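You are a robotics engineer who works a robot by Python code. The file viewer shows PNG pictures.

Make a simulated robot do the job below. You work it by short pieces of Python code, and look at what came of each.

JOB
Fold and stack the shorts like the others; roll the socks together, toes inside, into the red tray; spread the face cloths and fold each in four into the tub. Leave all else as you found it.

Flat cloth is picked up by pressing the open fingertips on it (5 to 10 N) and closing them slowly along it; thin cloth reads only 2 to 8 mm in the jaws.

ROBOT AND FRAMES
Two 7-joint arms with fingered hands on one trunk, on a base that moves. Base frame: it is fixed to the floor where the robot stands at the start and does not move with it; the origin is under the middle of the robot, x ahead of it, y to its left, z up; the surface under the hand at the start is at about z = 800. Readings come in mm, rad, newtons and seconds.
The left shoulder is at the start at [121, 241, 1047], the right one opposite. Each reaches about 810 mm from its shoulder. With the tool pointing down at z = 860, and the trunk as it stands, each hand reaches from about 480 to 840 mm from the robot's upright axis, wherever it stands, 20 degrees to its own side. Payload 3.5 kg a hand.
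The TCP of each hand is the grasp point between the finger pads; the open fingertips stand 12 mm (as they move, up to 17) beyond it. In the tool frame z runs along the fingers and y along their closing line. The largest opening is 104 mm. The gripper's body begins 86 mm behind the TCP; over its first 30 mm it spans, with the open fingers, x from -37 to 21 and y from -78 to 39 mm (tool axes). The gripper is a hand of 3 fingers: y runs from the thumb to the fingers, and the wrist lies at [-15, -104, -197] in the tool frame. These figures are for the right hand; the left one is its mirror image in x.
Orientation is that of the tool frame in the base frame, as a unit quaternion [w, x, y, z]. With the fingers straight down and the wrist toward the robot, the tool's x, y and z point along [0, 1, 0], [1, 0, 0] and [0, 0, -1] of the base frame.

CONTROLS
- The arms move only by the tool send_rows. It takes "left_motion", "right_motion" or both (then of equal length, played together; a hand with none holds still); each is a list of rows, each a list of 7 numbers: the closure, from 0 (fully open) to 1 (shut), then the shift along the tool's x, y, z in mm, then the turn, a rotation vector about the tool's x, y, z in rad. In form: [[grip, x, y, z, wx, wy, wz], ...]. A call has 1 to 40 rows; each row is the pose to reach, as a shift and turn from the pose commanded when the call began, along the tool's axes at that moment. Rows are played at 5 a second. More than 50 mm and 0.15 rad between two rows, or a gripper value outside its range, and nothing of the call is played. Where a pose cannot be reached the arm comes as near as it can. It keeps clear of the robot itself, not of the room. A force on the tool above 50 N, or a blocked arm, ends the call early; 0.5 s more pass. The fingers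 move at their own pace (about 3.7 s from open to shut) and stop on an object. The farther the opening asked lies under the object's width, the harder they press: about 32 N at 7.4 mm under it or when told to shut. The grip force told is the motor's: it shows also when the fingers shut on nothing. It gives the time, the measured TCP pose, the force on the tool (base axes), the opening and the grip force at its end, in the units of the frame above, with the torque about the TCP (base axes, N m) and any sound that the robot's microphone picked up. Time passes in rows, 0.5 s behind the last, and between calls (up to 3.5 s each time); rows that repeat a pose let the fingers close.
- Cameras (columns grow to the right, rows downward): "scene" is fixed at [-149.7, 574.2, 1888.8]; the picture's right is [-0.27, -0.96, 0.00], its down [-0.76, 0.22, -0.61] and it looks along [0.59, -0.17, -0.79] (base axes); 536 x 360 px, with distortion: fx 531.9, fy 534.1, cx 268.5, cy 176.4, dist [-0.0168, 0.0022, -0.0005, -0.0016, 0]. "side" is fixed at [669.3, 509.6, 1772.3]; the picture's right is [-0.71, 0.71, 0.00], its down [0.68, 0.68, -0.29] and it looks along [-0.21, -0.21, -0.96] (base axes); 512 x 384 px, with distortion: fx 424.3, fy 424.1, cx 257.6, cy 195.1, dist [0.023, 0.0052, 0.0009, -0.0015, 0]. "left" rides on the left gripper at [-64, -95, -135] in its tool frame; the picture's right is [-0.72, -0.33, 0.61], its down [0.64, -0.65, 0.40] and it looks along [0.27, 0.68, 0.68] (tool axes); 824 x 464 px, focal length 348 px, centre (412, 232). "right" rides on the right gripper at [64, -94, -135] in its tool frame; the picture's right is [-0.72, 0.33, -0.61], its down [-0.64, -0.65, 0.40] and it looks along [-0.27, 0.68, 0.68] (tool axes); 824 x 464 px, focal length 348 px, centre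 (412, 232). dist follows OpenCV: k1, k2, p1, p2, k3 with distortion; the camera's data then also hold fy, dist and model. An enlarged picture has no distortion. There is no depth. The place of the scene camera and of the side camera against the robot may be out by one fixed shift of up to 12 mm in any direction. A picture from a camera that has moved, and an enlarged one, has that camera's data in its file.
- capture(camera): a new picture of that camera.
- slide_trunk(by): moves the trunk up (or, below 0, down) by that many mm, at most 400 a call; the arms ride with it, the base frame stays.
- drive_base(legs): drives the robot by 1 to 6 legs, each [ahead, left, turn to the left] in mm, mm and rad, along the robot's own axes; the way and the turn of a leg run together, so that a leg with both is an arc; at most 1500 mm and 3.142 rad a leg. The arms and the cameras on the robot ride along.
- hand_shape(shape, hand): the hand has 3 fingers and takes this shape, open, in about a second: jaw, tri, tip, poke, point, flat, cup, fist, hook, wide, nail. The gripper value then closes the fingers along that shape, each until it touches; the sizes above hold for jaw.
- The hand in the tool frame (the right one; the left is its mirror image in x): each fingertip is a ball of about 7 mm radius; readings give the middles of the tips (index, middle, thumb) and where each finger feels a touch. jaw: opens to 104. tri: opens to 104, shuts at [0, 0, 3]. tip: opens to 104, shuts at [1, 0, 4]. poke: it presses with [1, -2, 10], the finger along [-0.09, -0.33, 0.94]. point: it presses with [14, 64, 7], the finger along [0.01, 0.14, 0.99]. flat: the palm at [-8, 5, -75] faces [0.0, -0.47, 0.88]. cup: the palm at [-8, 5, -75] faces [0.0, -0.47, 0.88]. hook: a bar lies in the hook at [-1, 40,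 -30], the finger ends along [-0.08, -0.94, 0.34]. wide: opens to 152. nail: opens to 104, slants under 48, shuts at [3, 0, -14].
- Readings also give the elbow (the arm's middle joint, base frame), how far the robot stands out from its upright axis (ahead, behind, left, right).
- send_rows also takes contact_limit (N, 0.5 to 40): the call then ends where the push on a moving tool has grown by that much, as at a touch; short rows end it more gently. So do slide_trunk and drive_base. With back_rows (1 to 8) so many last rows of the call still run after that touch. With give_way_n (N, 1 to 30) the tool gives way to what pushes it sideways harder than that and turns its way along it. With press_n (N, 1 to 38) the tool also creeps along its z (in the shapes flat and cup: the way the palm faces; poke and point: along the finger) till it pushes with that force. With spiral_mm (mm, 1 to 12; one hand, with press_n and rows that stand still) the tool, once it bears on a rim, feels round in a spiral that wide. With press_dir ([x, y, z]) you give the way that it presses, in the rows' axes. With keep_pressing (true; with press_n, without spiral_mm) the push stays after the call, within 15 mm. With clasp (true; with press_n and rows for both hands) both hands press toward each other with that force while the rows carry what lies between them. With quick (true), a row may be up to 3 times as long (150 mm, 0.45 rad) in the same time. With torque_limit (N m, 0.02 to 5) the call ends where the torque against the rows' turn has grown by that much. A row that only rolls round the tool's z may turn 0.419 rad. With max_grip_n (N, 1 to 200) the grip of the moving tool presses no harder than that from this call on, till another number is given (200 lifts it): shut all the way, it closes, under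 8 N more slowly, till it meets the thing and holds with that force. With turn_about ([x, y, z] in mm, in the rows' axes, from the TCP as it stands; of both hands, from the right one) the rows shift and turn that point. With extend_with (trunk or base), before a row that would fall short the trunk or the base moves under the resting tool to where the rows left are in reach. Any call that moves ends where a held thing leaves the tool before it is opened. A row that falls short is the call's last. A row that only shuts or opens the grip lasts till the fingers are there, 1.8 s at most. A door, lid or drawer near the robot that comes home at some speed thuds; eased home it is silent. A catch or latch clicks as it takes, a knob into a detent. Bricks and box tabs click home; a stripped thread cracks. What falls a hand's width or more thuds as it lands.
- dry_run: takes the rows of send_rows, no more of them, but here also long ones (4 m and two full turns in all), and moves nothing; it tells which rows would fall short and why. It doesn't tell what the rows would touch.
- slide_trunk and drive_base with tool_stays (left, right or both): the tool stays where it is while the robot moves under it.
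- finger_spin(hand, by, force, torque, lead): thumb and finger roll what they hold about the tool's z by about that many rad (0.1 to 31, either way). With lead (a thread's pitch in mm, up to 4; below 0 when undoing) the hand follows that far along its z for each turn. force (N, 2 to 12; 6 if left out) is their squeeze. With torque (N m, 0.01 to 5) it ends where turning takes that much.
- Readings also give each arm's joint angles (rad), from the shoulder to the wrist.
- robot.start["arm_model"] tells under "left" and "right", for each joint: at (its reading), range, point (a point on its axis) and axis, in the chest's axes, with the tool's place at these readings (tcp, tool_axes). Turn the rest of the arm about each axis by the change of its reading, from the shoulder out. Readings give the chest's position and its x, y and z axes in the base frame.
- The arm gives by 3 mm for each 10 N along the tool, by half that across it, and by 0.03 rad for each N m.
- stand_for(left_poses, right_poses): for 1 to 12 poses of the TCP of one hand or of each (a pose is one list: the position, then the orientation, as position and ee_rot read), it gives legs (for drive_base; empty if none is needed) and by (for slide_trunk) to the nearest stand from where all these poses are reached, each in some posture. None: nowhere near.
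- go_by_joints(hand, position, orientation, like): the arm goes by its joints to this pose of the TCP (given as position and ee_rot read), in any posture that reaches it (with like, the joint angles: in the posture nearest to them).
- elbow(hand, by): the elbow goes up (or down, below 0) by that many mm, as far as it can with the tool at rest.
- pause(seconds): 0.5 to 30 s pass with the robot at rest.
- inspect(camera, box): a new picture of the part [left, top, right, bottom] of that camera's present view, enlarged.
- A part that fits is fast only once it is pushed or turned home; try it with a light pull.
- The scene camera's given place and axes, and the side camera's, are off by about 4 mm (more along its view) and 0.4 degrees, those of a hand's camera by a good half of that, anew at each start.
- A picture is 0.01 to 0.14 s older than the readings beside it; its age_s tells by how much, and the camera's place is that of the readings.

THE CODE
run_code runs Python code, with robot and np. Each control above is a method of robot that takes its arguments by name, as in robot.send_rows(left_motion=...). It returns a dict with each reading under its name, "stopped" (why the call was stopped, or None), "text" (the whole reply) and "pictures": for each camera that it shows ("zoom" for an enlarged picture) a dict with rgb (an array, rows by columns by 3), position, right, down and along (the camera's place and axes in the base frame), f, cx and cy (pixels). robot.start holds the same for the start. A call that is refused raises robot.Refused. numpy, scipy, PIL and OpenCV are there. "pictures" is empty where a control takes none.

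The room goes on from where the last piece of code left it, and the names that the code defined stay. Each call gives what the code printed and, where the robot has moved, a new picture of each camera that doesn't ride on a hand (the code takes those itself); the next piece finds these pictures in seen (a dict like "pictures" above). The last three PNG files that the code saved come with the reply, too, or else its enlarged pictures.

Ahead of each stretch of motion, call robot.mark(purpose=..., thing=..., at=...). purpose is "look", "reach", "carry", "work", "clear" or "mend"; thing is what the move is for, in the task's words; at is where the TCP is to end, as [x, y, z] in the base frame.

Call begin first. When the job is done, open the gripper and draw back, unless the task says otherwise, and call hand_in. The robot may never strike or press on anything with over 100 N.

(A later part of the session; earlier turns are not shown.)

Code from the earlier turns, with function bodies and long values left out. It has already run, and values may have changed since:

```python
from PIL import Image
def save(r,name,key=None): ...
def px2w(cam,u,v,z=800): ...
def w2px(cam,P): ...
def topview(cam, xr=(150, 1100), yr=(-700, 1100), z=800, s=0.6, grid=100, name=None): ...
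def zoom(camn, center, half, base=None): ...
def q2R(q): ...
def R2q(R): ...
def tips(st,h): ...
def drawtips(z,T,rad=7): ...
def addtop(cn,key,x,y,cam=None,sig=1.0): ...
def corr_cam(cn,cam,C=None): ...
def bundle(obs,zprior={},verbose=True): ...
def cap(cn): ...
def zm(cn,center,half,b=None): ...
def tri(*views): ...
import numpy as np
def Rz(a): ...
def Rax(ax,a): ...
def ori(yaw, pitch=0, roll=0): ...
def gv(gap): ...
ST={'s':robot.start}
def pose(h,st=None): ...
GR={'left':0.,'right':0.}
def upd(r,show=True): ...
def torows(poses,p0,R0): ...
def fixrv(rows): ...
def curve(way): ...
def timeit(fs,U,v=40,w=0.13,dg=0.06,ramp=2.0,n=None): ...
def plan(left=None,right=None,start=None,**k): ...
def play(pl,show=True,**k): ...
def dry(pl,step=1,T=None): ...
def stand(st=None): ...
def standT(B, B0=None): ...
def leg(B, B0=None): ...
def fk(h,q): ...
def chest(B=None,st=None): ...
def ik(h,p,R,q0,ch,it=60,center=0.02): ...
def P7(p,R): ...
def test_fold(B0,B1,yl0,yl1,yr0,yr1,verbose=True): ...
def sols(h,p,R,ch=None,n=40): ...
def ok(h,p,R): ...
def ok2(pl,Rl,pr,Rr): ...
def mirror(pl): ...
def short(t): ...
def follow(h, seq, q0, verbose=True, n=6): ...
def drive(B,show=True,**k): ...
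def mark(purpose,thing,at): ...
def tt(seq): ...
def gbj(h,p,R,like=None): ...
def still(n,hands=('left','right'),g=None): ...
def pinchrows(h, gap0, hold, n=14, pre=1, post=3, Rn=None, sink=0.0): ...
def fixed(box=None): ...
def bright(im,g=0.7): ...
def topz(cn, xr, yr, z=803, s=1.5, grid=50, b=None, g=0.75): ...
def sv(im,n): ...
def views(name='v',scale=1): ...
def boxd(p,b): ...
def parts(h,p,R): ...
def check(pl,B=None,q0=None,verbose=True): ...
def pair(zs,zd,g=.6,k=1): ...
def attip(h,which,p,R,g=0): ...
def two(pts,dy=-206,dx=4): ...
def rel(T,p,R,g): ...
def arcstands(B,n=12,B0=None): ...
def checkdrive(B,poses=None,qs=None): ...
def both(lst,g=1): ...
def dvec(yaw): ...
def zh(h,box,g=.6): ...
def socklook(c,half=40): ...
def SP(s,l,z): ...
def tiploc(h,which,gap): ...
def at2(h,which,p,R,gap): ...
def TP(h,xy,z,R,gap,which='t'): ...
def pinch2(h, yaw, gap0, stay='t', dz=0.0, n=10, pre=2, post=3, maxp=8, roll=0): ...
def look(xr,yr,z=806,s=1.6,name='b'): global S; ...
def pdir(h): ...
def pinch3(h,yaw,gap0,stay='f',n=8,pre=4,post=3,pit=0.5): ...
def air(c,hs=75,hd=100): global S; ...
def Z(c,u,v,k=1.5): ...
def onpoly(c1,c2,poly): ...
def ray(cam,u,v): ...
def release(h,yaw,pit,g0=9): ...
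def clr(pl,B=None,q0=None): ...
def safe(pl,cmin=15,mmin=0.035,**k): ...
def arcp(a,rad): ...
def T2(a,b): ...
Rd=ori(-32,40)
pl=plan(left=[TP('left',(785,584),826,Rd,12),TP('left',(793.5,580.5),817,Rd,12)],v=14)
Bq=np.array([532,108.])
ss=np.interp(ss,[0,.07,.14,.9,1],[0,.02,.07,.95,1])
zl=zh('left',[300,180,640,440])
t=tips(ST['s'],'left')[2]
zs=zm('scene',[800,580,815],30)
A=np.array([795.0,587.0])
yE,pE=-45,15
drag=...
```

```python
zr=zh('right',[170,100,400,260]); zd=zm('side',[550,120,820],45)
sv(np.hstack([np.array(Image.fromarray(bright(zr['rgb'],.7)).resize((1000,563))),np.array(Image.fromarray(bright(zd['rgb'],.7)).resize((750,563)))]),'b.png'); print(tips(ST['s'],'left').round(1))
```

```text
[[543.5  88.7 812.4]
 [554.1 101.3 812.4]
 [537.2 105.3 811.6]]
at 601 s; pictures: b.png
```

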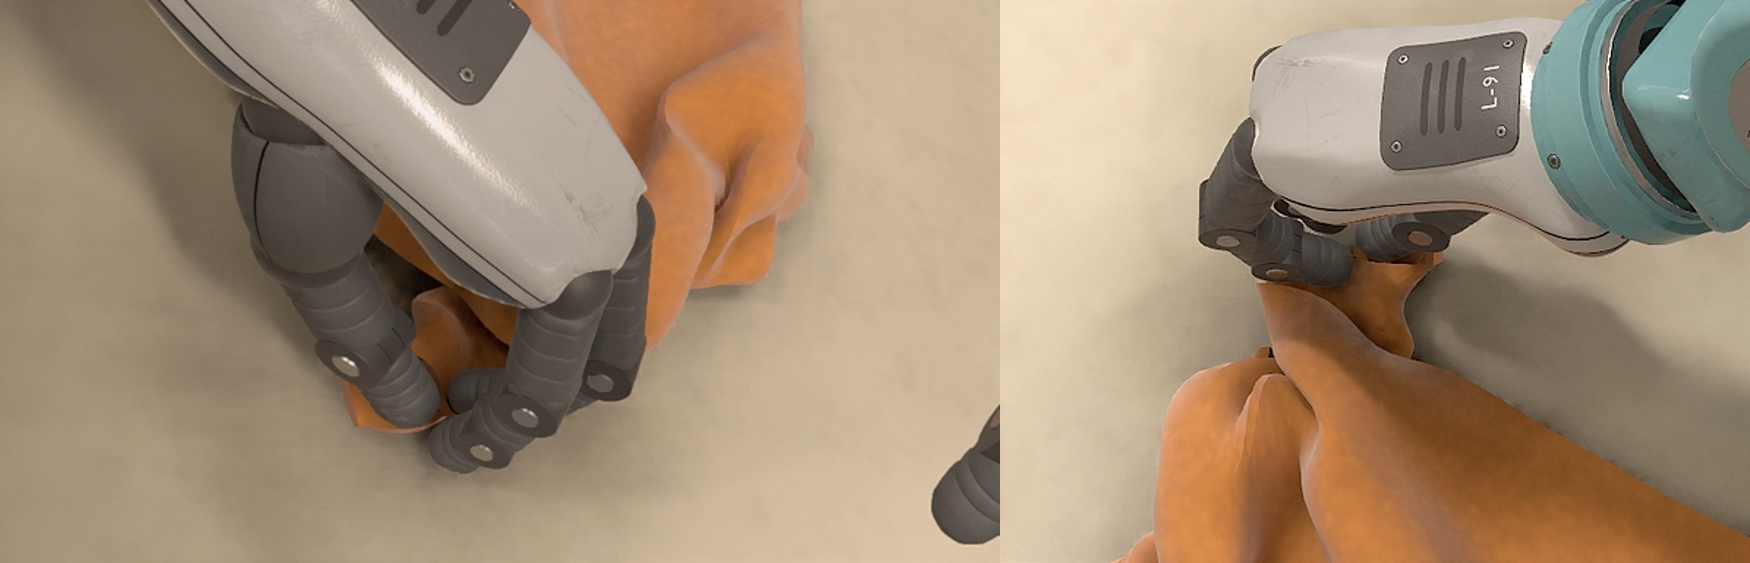

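```python
p,R=pose('left')
Pc=np.array([513,287.]); yL=-28; dL=dvec(yL)[:2]
way=[(p+[-3,0,30],ori(-45,12),gv(14)),(np.array([535,150,880.]),ori(-40,6),gv(28)),TP('left',Pc+9*dL,862,ori(yL,1),46),TP('left',Pc+9*dL,828,ori(yL,1),46)]
pl=plan(left=way); check(pl); mark('reach','orange face cloth: near left corner',pl['left'][-1][0]-[0,0,16]); r=safe(pl)
look((440,840),(20,420),z=804,s=1.9,name='c'); L,Rr=views('a')
zr=zh('right',[170,100,400,260]); zd=zm('side',[550,120,820],45)
sv(np.hstack([np.array(Image.fromarray(bright(zr['rgb'],.7)).resize((1000,563))),np.array(Image.fromarray(bright(zd['rgb'],.7)).resize((750,563)))]),'b.png')
```

```text
left clearance (18, 'elbow', 'table', 0) joint margin (np.float64(0.3), 6, 7) ikerr 0 q_end [ 1.19  0.44 -0.92  2.1   0.67 -1.64  0.72]
t 603.9 stopped: None base [25.1, 226.3, -0.014]
  left [546.9, 268.8, 825.4] F [0.2, 0.8, 0.4] gap 43.9 gf 0.0 q [1.2, 0.46, -0.95, 2.1, 0.68, -1.61, 0.74]
  right [506.0, -26.0, 969.9] F [0.5, -0.3, 0.0] gap 66.9 gf 0.1 q [2.53, 1.26, -1.91, 2.22, 1.65, -1.08, 0.44]
   > left joints allow a turn about the tool's z of: [3.665, -2.094]
at 604 s; pictures: scene, side, c.png, a.png, b.png
```

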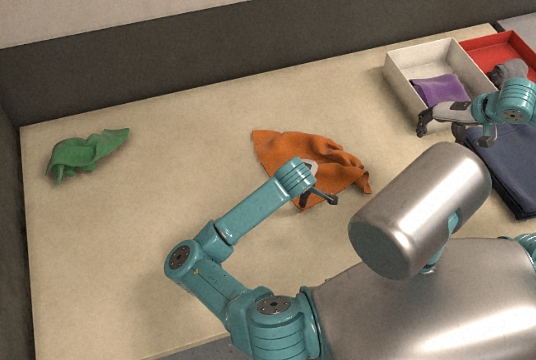

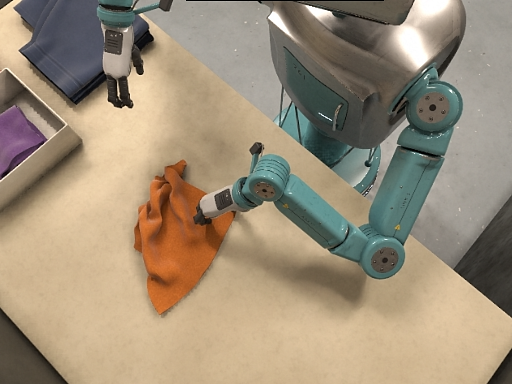

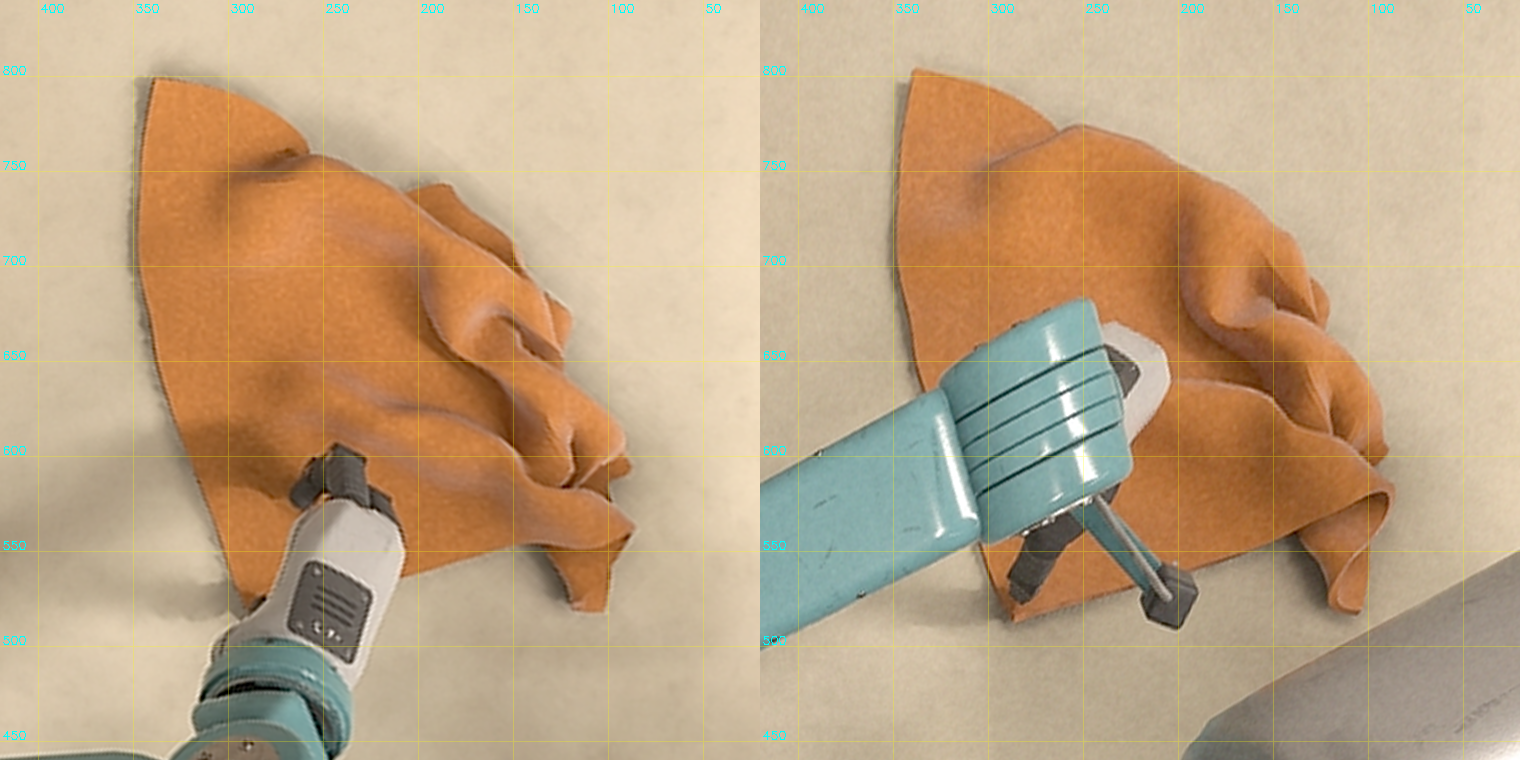

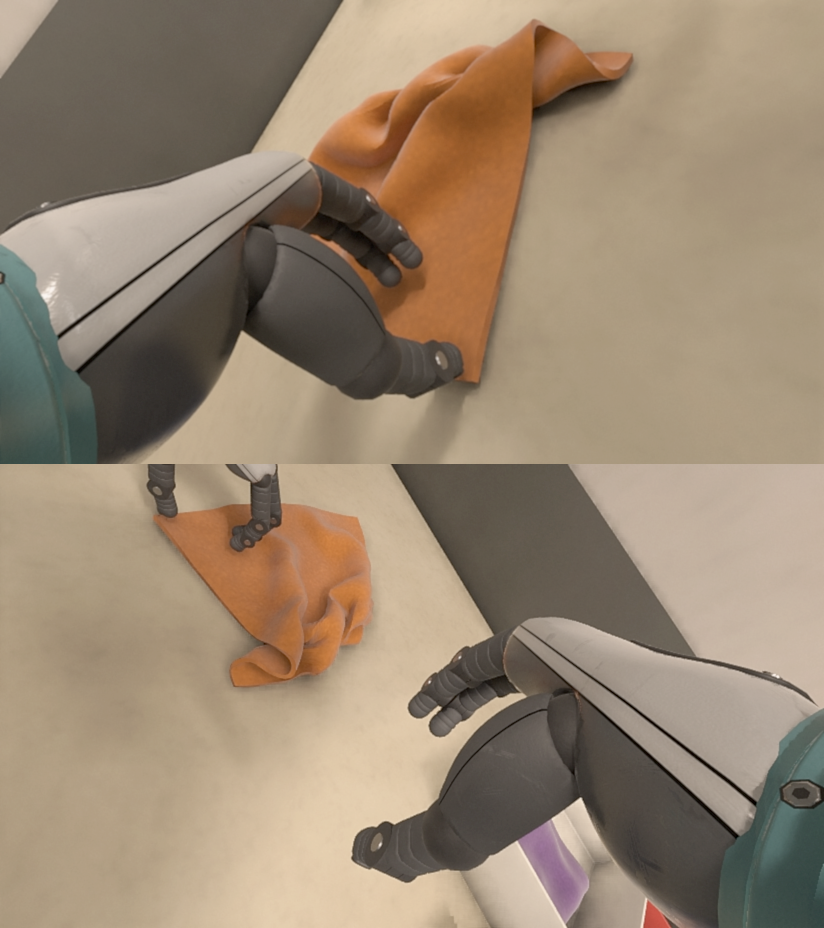

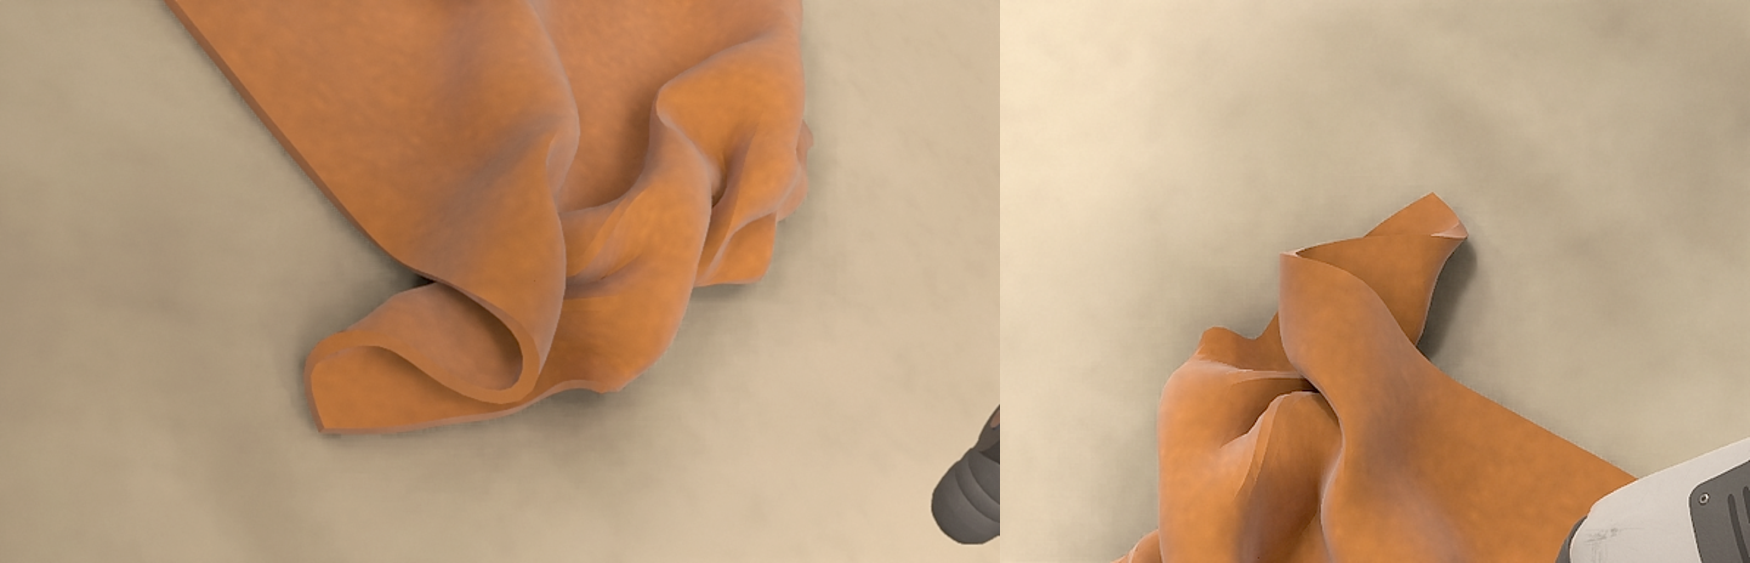

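```python
print('P',px2w(L,480,382,803),tips(ST['s'],'left').round(1))
kr=824/1000; kd=512/750
print('R',tri((zr,322*kr,432*kr),(zd,433*kd,193*kd)),'fold',tri((zr,312*kr,355*kr),(zd,467*kd,236*kd)),'C',tri((zr,520*kr,398*kr),(zd,282*kd,253*kd)))
Rc=np.array([520,103.]); yR=46; dR=dvec(yR)[:2]
for pit in (25,32,40):
    way=[(np.array([500,30,915.]),ori(40,pit*.5),gv(60)),TP('right',Rc-16*dR,835,ori(yR,pit),54),TP('right',Rc-6*dR,822,ori(yR,pit),54)]
    pl=plan(right=way); print(pit); check(pl)
```

```text
P [512.38881769 287.12828841 803.        ] [[570.6 249.4 822.1]
 [577.7 264.3 821.8]
 [519.7 283.6 822.6]]
R (array([517.9, 102.6, 802.8]), [0.2, 0.2]) fold (array([520.9, 121.9, 808.3]), [0.5, 0.5]) C (array([563.4,  93.6, 820.6]), [0.5, 0.5])
25
right clearance (80, 'palm', 'table', 7) joint margin (np.float64(0.1), 4, 3) ikerr 0 q_end [ 1.86  1.03 -1.89  2.29  0.4  -0.5   1.14]
32
right clearance (77, 'palm', 'table', 7) joint margin (np.float64(0.07), 4, 3) ikerr 0 q_end [ 1.71  1.09 -1.81  2.31  0.11 -0.45  1.3 ]
40
right clearance (55, 'fore', 'stack', 8) joint margin (np.float64(0.05), 4, 4) ikerr 0 q_end [ 1.5   1.15 -1.67  2.31 -0.29 -0.39  1.55]
at 604 s; pictures: none, as the robot has not moved
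```

```python
Rc=np.array([518,102.6]); pit=29
way=[(np.array([515,35,915.]),ori(40,12),gv(60)),TP('right',Rc-8*dR,840,ori(yR,pit),50),TP('right',Rc+9*dR,817,ori(yR,pit),50)]
Pc=np.array([512.4,287.1])
pl=plan(right=way,left=[TP('left',Pc+9.5*dL,817,ori(yL,0.7),46)]); check(pl)
mark('reach','orange face cloth: both near corners',way[-1][0]); r=safe(pl)
print(tips(ST['s'],'right').round(1),tips(ST['s'],'left').round(1))
L,Rr=views('a')
```

```text
left clearance (31, 'elbow', 'table', 7) joint margin (np.float64(0.4), 6, 0) ikerr 0 q_end [ 1.2   0.46 -0.96  2.1   0.67 -1.6   0.74]
right clearance (73, 'palm', 'table', 7) joint margin (np.float64(0.14), 4, 4) ikerr 0 q_end [ 1.74  1.02 -1.81  2.27  0.23 -0.48  1.23]
t 605.9 stopped: None base [25.1, 226.3, -0.014]
  left [547.0, 268.8, 819.9] F [0.4, 0.4, 0.9] gap 43.9 gf 0.0 q [1.19, 0.46, -0.96, 2.09, 0.67, -1.6, 0.74]
  right [542.8, 129.1, 834.6] F [0.0, -0.1, -1.0] gap 49.7 gf 0.0 q [1.71, 1.02, -1.78, 2.26, 0.24, -0.48, 1.19]
   > left joints allow a turn about the tool's z of: [3.665, -2.094]
   > right joints allow a turn about the tool's z of: [2.094, -5.236]
[[559.2 155.5 846.3]
 [571.8 143.2 847.3]
 [523.6 109.3 816. ]] [[570.8 249.6 816.4]
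 [577.8 264.5 816.1]
 [519.7 283.4 817.3]]
at 606 s; pictures: scene, side, a.png
```

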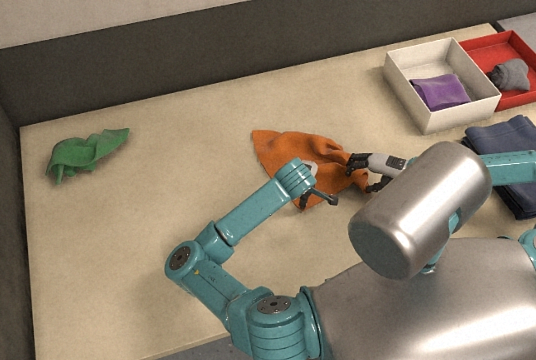

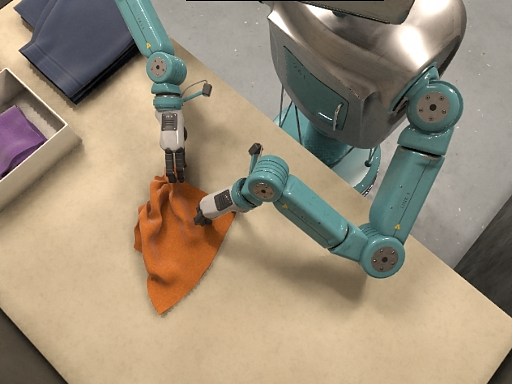

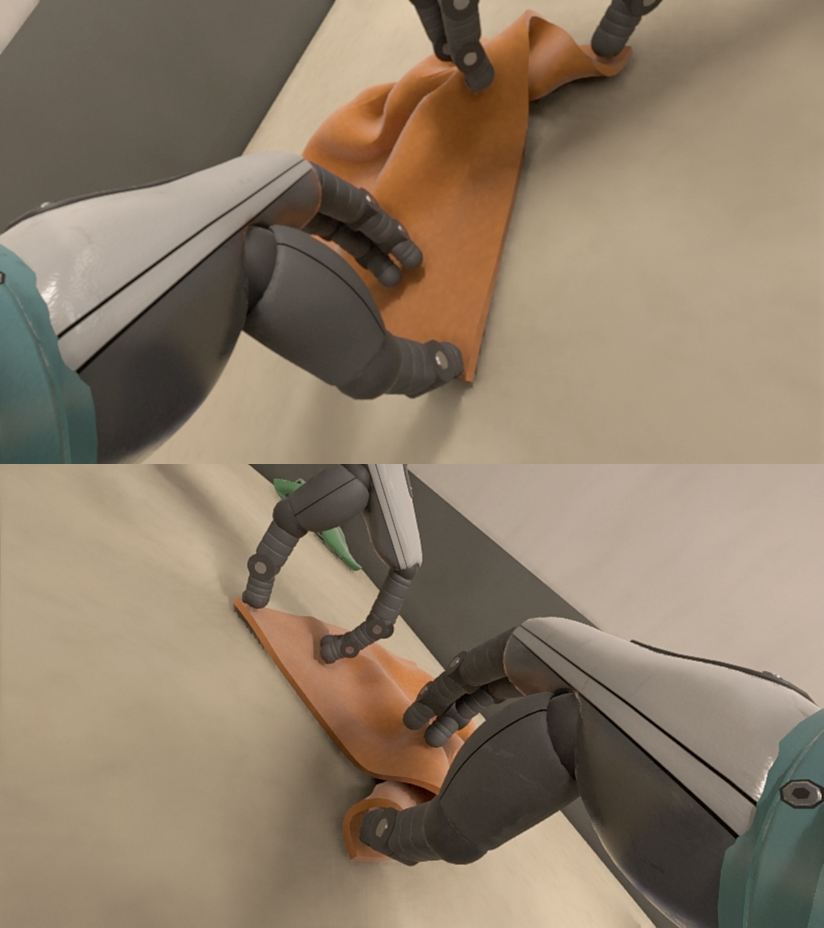

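```python
pL=pinch3('left',yL,46,'f',n=8,pre=3,post=3,pit=0.8)
pr,Rr_=pose('right')
pl={'left':pL,'right':[(pr,Rr_,GR['right'])]*len(pL)}
mark('reach','orange face cloth: pinch the left corner',pL[-1][0]-[0,0,5])
r=play(pl,press_n=6,max_grip_n=18)
print(tips(ST['s'],'right').round(1),tips(ST['s'],'left').round(1))
L,Rr=views('a')
```

```text
t 609.0 stopped: None base [25.1, 226.3, -0.014]
  left [564.7, 258.5, 813.5] F [-1.4, 1.3, 7.2] gap 12.0 gf 17.8 q [1.2, 0.43, -0.97, 2.01, 0.65, -1.54, 0.7]
  right [545.6, 132.8, 828.9] F [1.1, 0.0, 6.5] gap 49.5 gf 0.0 q [1.68, 1.0, -1.77, 2.24, 0.23, -0.48, 1.2]
   > left joints allow a turn about the tool's z of: [3.491, -0.698]
   > right joints allow a turn about the tool's z of: [2.094, -5.236]
[[562.  159.3 840.6]
 [574.5 146.9 841.7]
 [527.6 113.1 810.6]] [[573.  248.6 810.1]
 [580.1 262.9 811.6]
 [558.7 259.  813.8]]
at 609 s; pictures: scene, side, a.png
```

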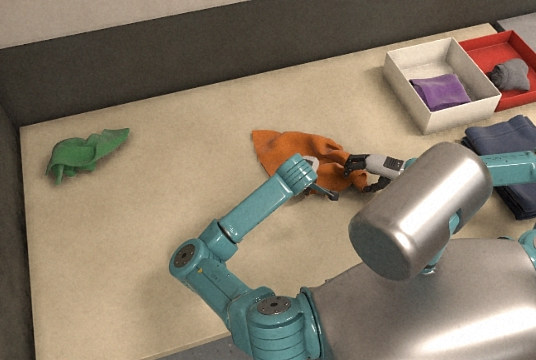

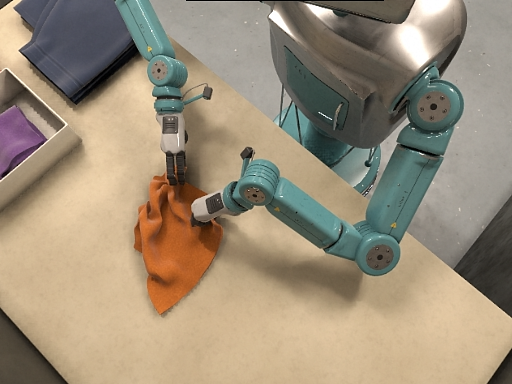

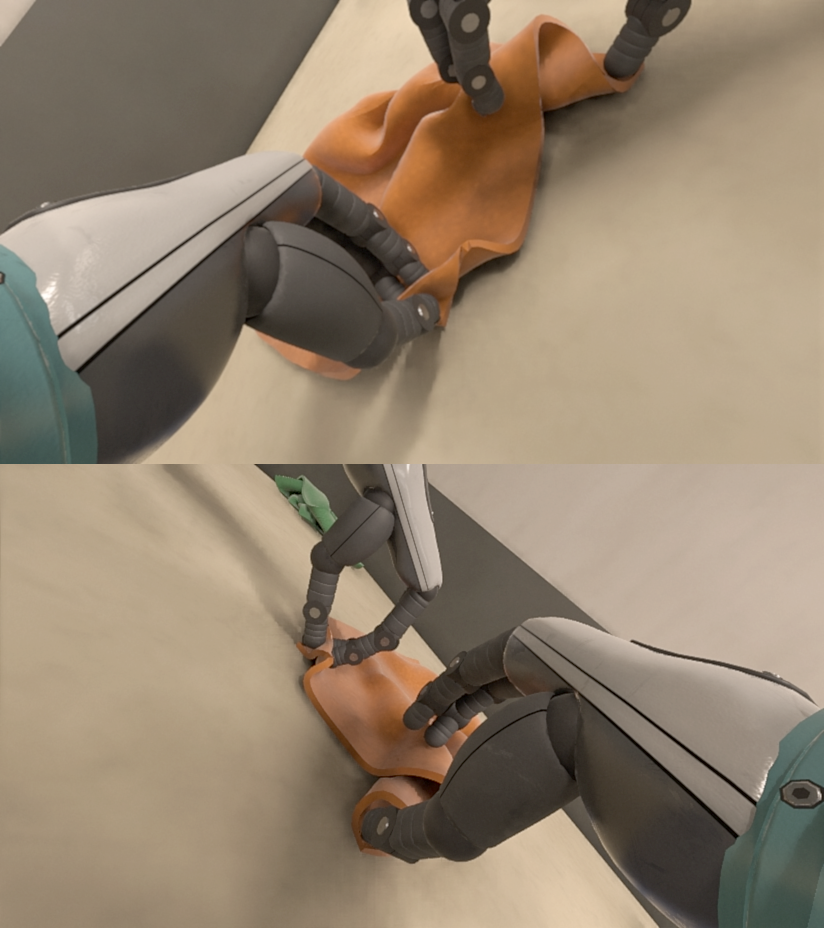

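```python
p,R=pose('left')
pl=plan(left=[(p+[-1,10,12],ori(-30,1),1.0),(np.array([562,320,828.]),ori(-37,1),1.0),(np.array([561,358,826.]),ori(-42,1),1.0)],v=14)
mark('work','orange face cloth: pull the near edge straight',pl['left'][-1][0]); r=safe(pl)
look((440,840),(20,460),z=804,s=1.75,name='c'); L,Rr=views('a')
```

```text
t 611.5 stopped: None base [25.1, 226.3, -0.014]
  left [560.9, 358.7, 823.4] F [0.3, 0.3, 0.0] gap 5.8 gf 18.0 q [1.13, 0.76, -0.79, 2.07, 1.02, -1.36, 0.29]
  right [546.3, 133.1, 829.2] F [2.2, 1.0, 6.8] gap 50.6 gf 0.1 q [1.68, 1.0, -1.77, 2.24, 0.22, -0.48, 1.2]
   > left joints allow a turn about the tool's z of: [3.316, -2.443]
at 611 s; pictures: scene, side, c.png, a.png
```

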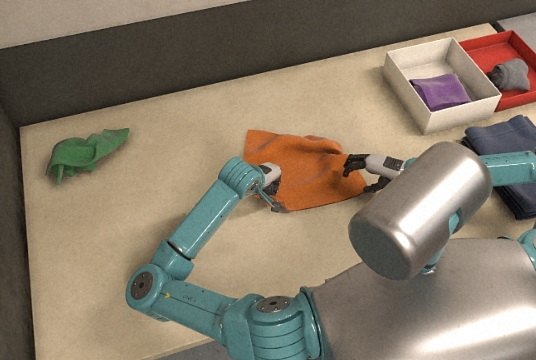

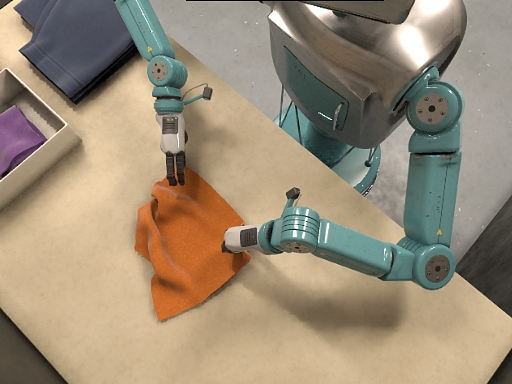

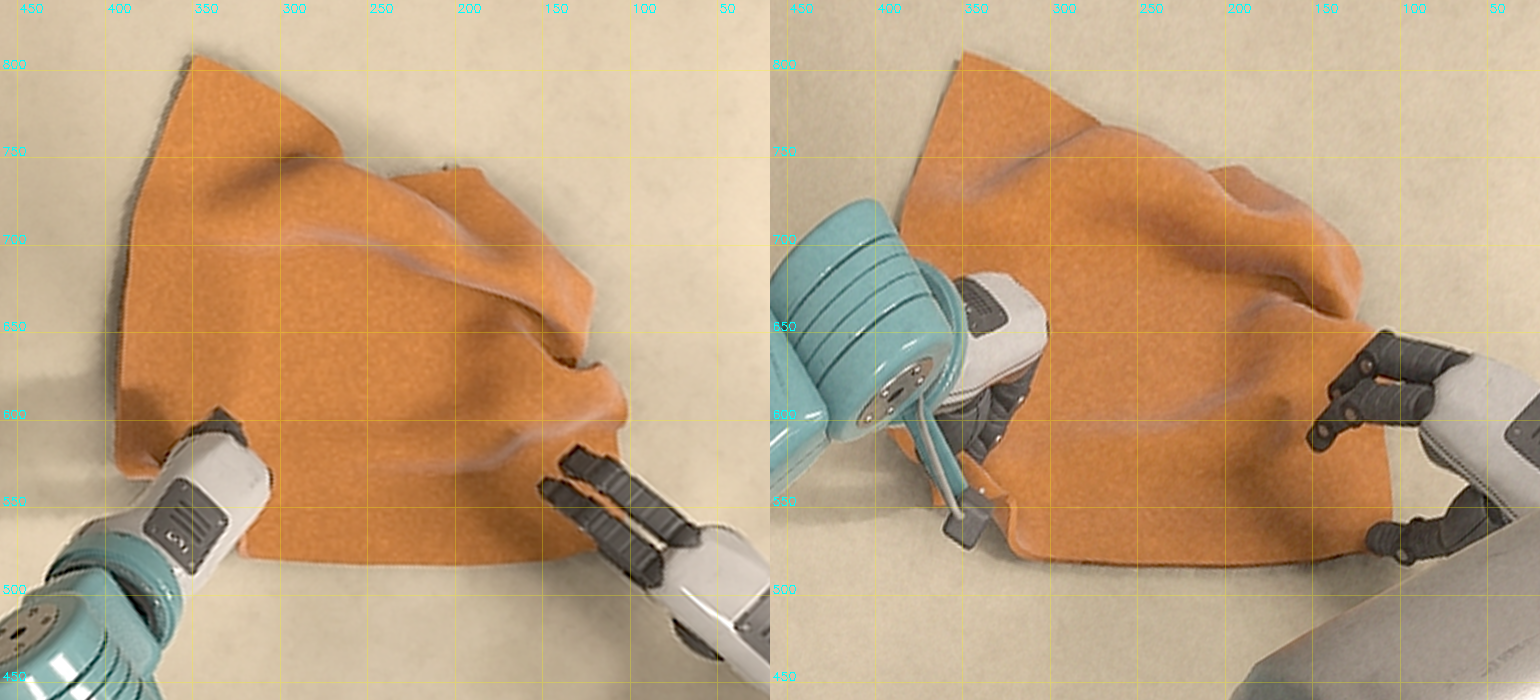

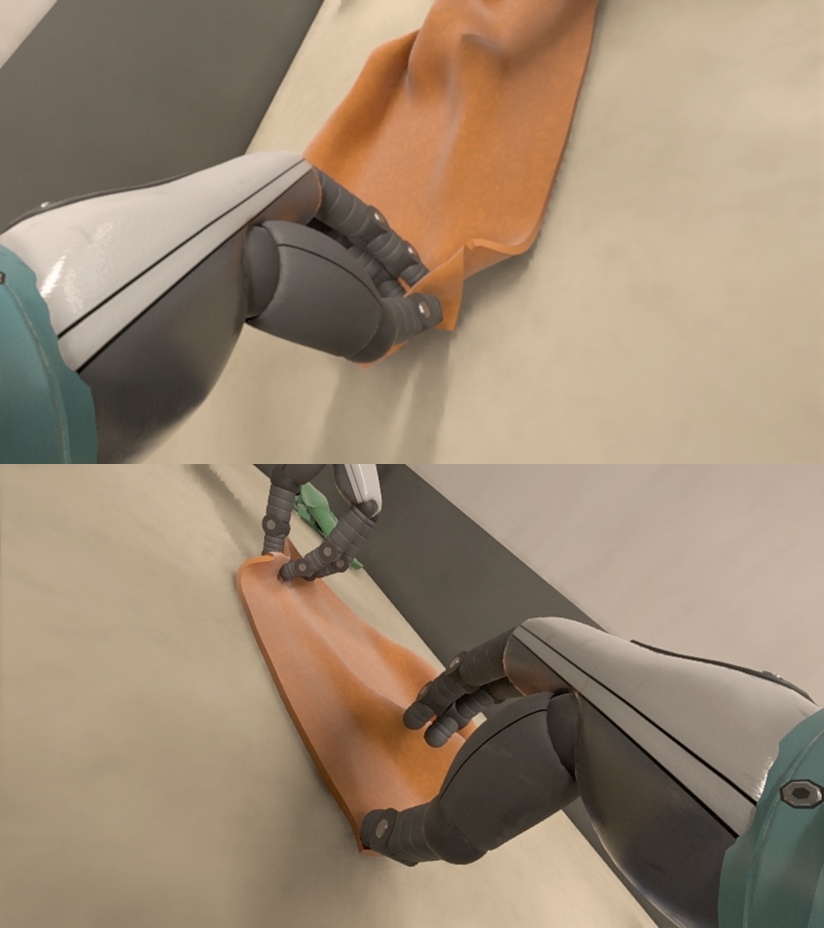

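```python
t=tips(ST['s'],'right')[2]; print(t)
rows=[TP('right',t[:2],t[2]+0.5,ori(47,pt),g) for pt,g in[(23,46),(16,46),(9,46),(3,46),(1,46)]]
r=safe({'right':rows},show=False)
pR=pinch3('right',47,46,'f',n=8,pre=2,post=3,pit=0.8)
mark('reach','orange face cloth: pinch the right corner',pR[-1][0])
r=play({'right':pR},press_n=6,max_grip_n=18)
print(tips(ST['s'],'right').round(1),tips(ST['s'],'left').round(1))
L,Rr=views('a')
```

```text
[527.76107399 114.6154812  810.62634158]
t 616.1 stopped: None base [25.1, 226.3, -0.014]
  left [561.2, 358.6, 823.5] F [0.2, 0.4, -0.2] gap 5.8 gf 18.3 q [1.13, 0.76, -0.79, 2.07, 1.01, -1.36, 0.3]
  right [562.4, 150.6, 812.1] F [1.0, -1.2, 5.8] gap 4.1 gf 18.6 q [2.18, 0.58, -2.13, 1.95, 1.22, -0.57, 0.77]
   > right joints allow a turn about the tool's z of: [2.618, 0.0]
[[561.1 159.6 809.5]
 [572.1 145.7 810.2]
 [562.1 150.  812.8]] [[566.5 345.3 819.5]
 [575.5 361.3 819.8]
 [555.5 360.  823. ]]
at 616 s; pictures: scene, side, a.png
```

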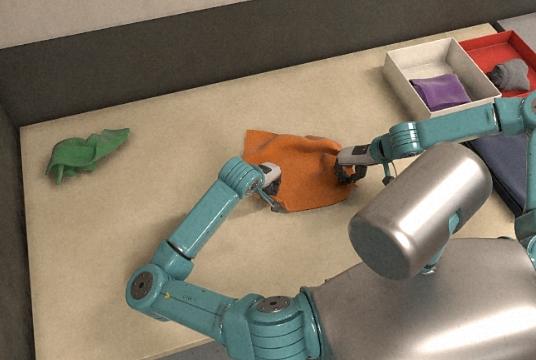

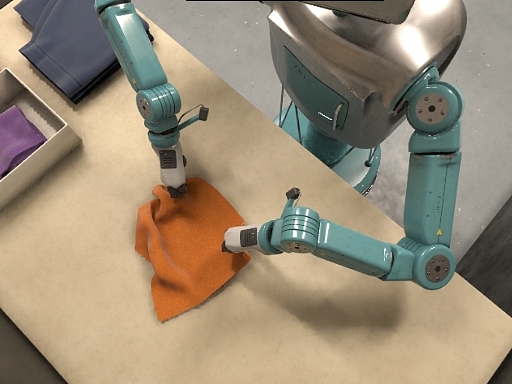

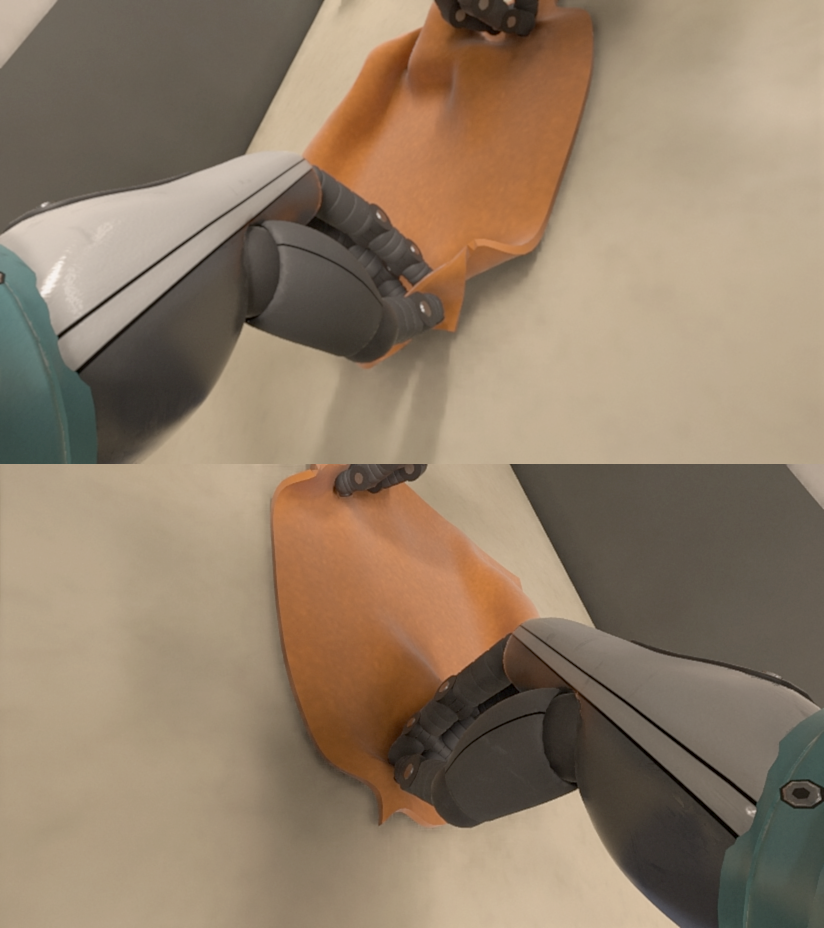

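```python
zr=zh('right',[300,230,540,400]); zs=zm('scene',[555,140,815],28); zd=zm('side',[555,140,815],30)
sv(np.hstack([np.array(Image.fromarray(bright(zr['rgb'],.7)).resize((900,507))),np.array(Image.fromarray(bright(zs['rgb'],.7)).resize((755,507)))]),'b.png')
sv(np.array(Image.fromarray(bright(zd['rgb'],.7)).resize((800,600))),'c.png')
```

```text
at 616 s; pictures: b.png, c.png
```

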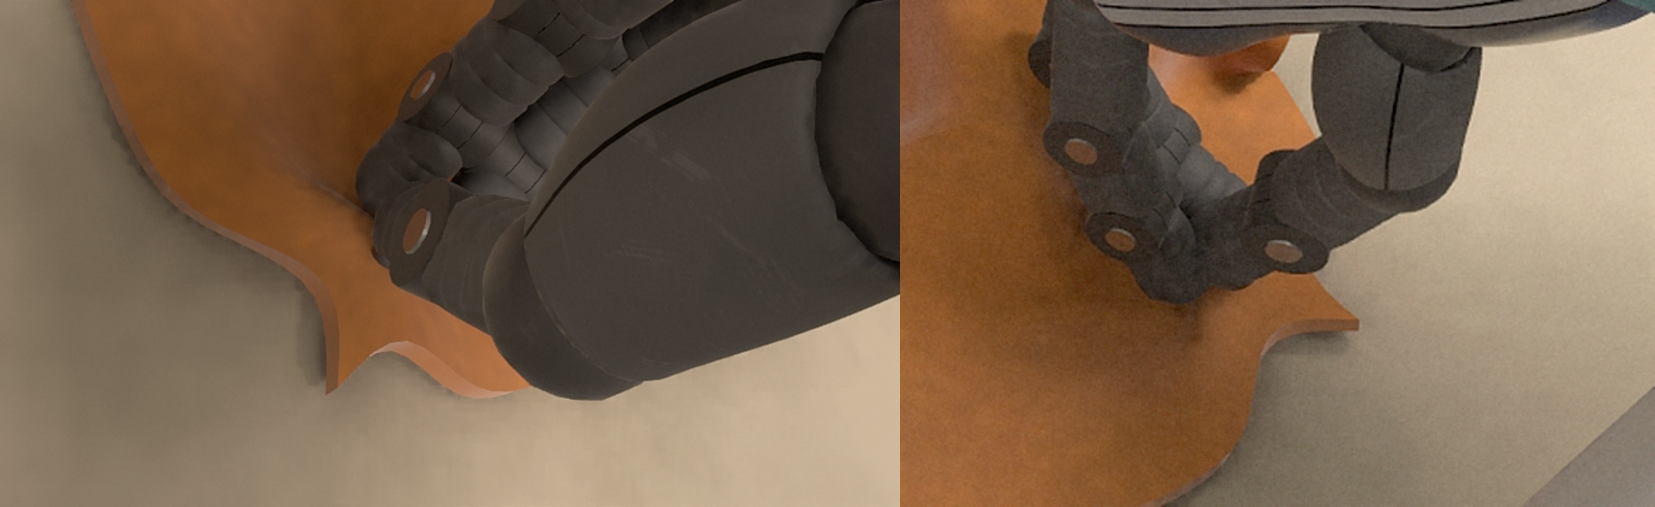

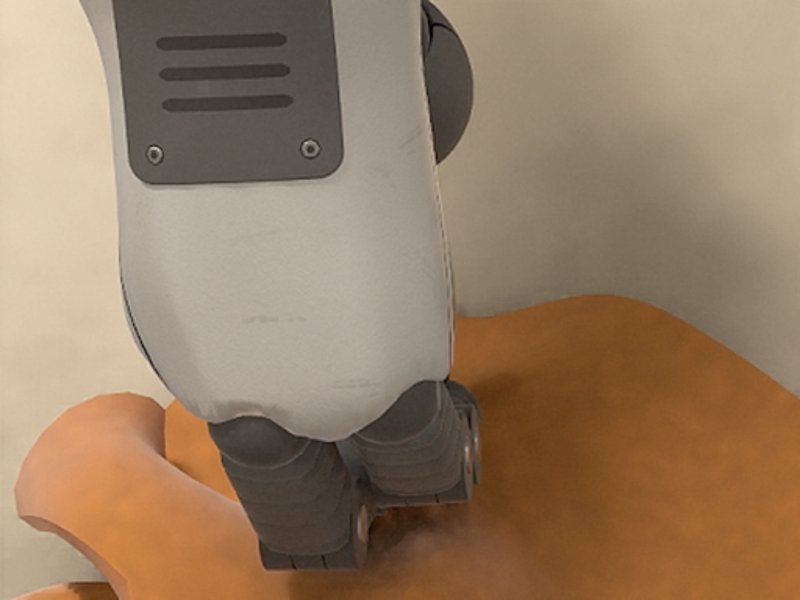

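```python
p,R=pose('right'); f=p+R@tiploc('right','f',4); print(f)
rows=[]
for g in [12,20,28,35,42,48,48]:
    pit=np.degrees(np.arctan2(2.2,g+14)); rows.append(at2('right','f',f+[0,0,1.5],ori(47,pit),g))
mark('mend','orange face cloth: open the empty pinch',rows[-1][0])
r=play({'right':rows},press_n=4)
print(tips(ST['s'],'right').round(1), ST['s']['right_moment'])
zr=zh('right',[280,200,560,430]); zs=zm('scene',[555,140,815],28)
sv(np.hstack([np.array(Image.fromarray(bright(zr['rgb'],.7)).resize((900,507))),np.array(Image.fromarray(bright(zs['rgb'],.7)).resize((755,507)))]),'b.png')
```

```text
[570.39274749 155.50124286 808.90096796]
t 618.2 stopped: None base [25.1, 226.2, -0.014]
  left [560.5, 357.5, 823.8] F [0.2, -1.2, -0.5] gap 5.5 gf 17.8 q [1.13, 0.76, -0.79, 2.07, 1.01, -1.36, 0.3]
  right [546.0, 135.1, 813.9] F [-0.3, -0.4, 8.3] gap 50.1 gf 18.1 q [2.18, 0.67, -2.14, 2.05, 1.14, -0.58, 0.81]
   > right joints allow a turn about the tool's z of: [2.443, -0.175]
[[556.6 155.2 811. ]
 [574.6 150.2 811.5]
 [522.6 112.8 810.5]] [-0.17, 0.35, 0.05]
at 619 s; pictures: scene, side, b.png
```

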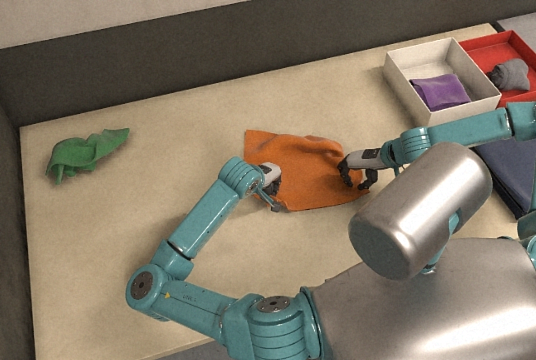

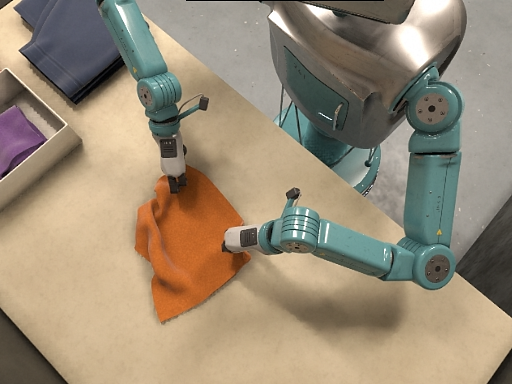

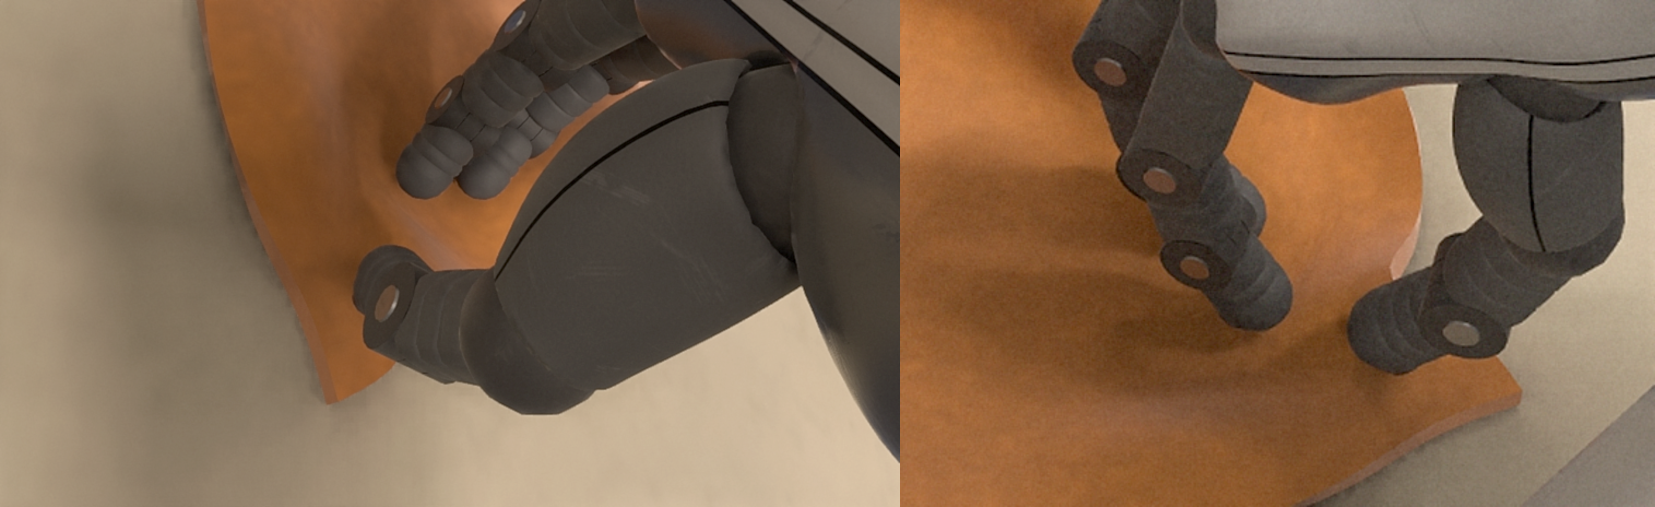

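```python
c=robot.capture(camera='right'); print(c['text'][:1500])
L,Rr=views('a'); look((460,660),(40,260),z=804,s=3.2,name='c')
```

```text
taken
at 619 s; pictures: a.png, c.png
```

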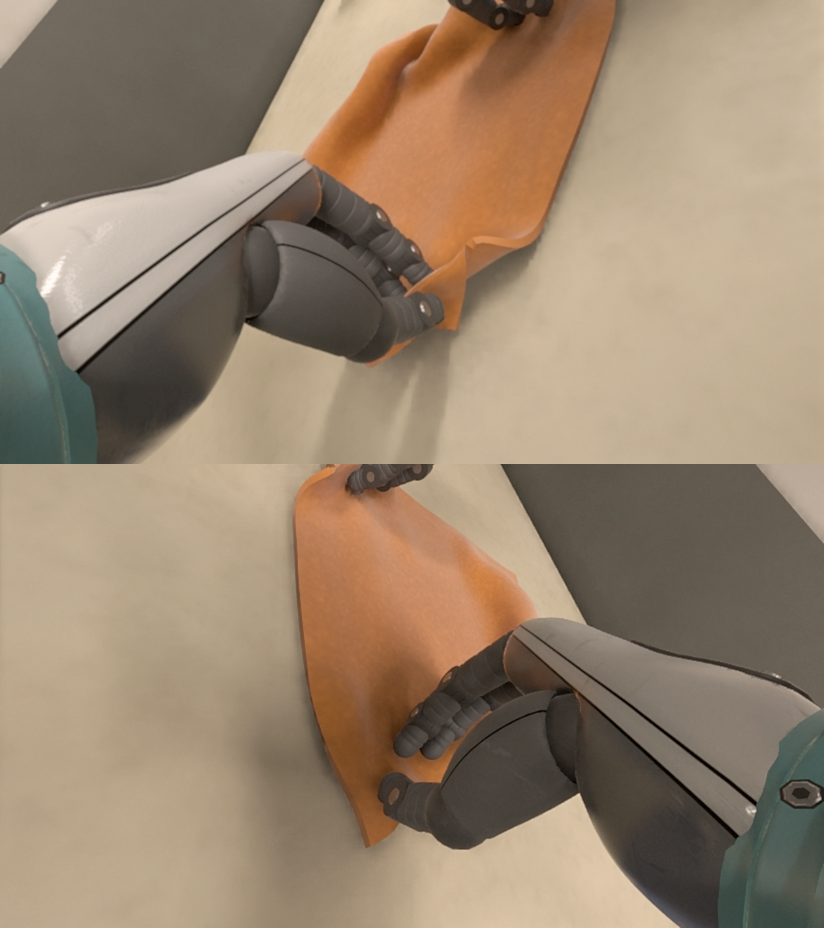

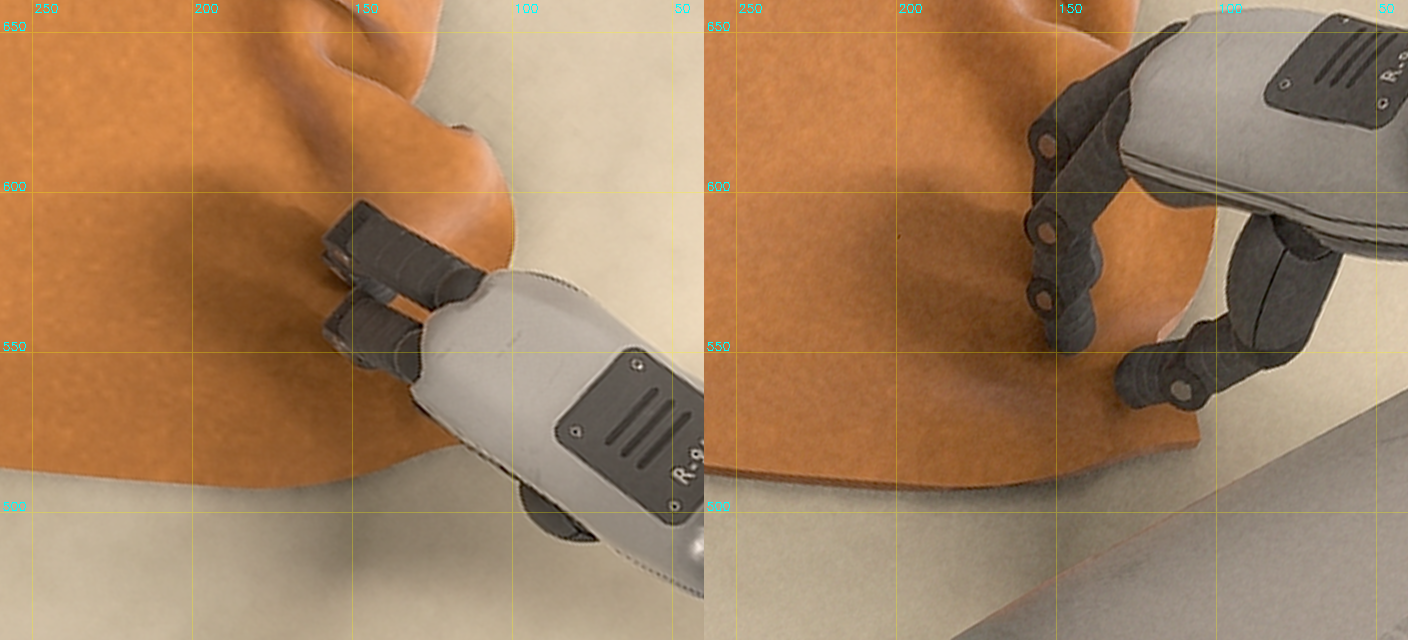

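```python
r=upd(robot.pause(seconds=0.5)); print(tips(ST['s'],'right').round(1))
pl_,Rl_=pose('left'); pr,Rr_=pose('right')
wl=[(pl_+[0,-3,25],ori(-42,2),1.0),(np.array([565,325,960.]),ori(-35,10),1.0),(np.array([575,285,1090.]),ori(-22,22),1.0),(np.array([580,270,1185.]),ori(-12,30),1.0)]
wr=[(pr+[0,-3,22],ori(47,2),gv(34)),(np.array([535,70,885.]),ori(36,2,15),gv(38)),(np.array([545,70,915.]),ori(20,0,42),gv(38)),(np.array([560,105,930.]),ori(6,0,66),gv(38))]
pl=plan(left=wl,right=wr,v=24); print(len(pl['left'])); check(pl)
```

```text
t 619.3 stopped: None base [25.1, 226.3, -0.014]
  left [561.1, 358.7, 823.6] F [0.4, -0.2, -0.4] gap 5.5 gf 17.9 q [1.13, 0.76, -0.79, 2.07, 1.01, -1.36, 0.29]
  right [547.3, 135.7, 813.8] F [1.3, 1.6, 7.2] gap 23.2 gf 1.4 q [2.18, 0.67, -2.13, 2.05, 1.12, -0.57, 0.81]
[[551.1 148.  811.2]
 [569.6 143.9 810.9]
 [535.3 123.9 811.7]]
19
left clearance (52, 'elbow', 'table', 0) joint margin (np.float64(0.1), 6, 18) ikerr 0 q_end [ 1.98  0.29 -0.77  1.92  0.76 -1.91  0.93]
right clearance (71, 'palm', 'table', 0) joint margin (np.float64(0.41), 3, 5) ikerr 0 q_end [ 2.02  1.14 -1.97  2.06  2.28 -0.11  0.52]
at 619 s; pictures: scene, side
```

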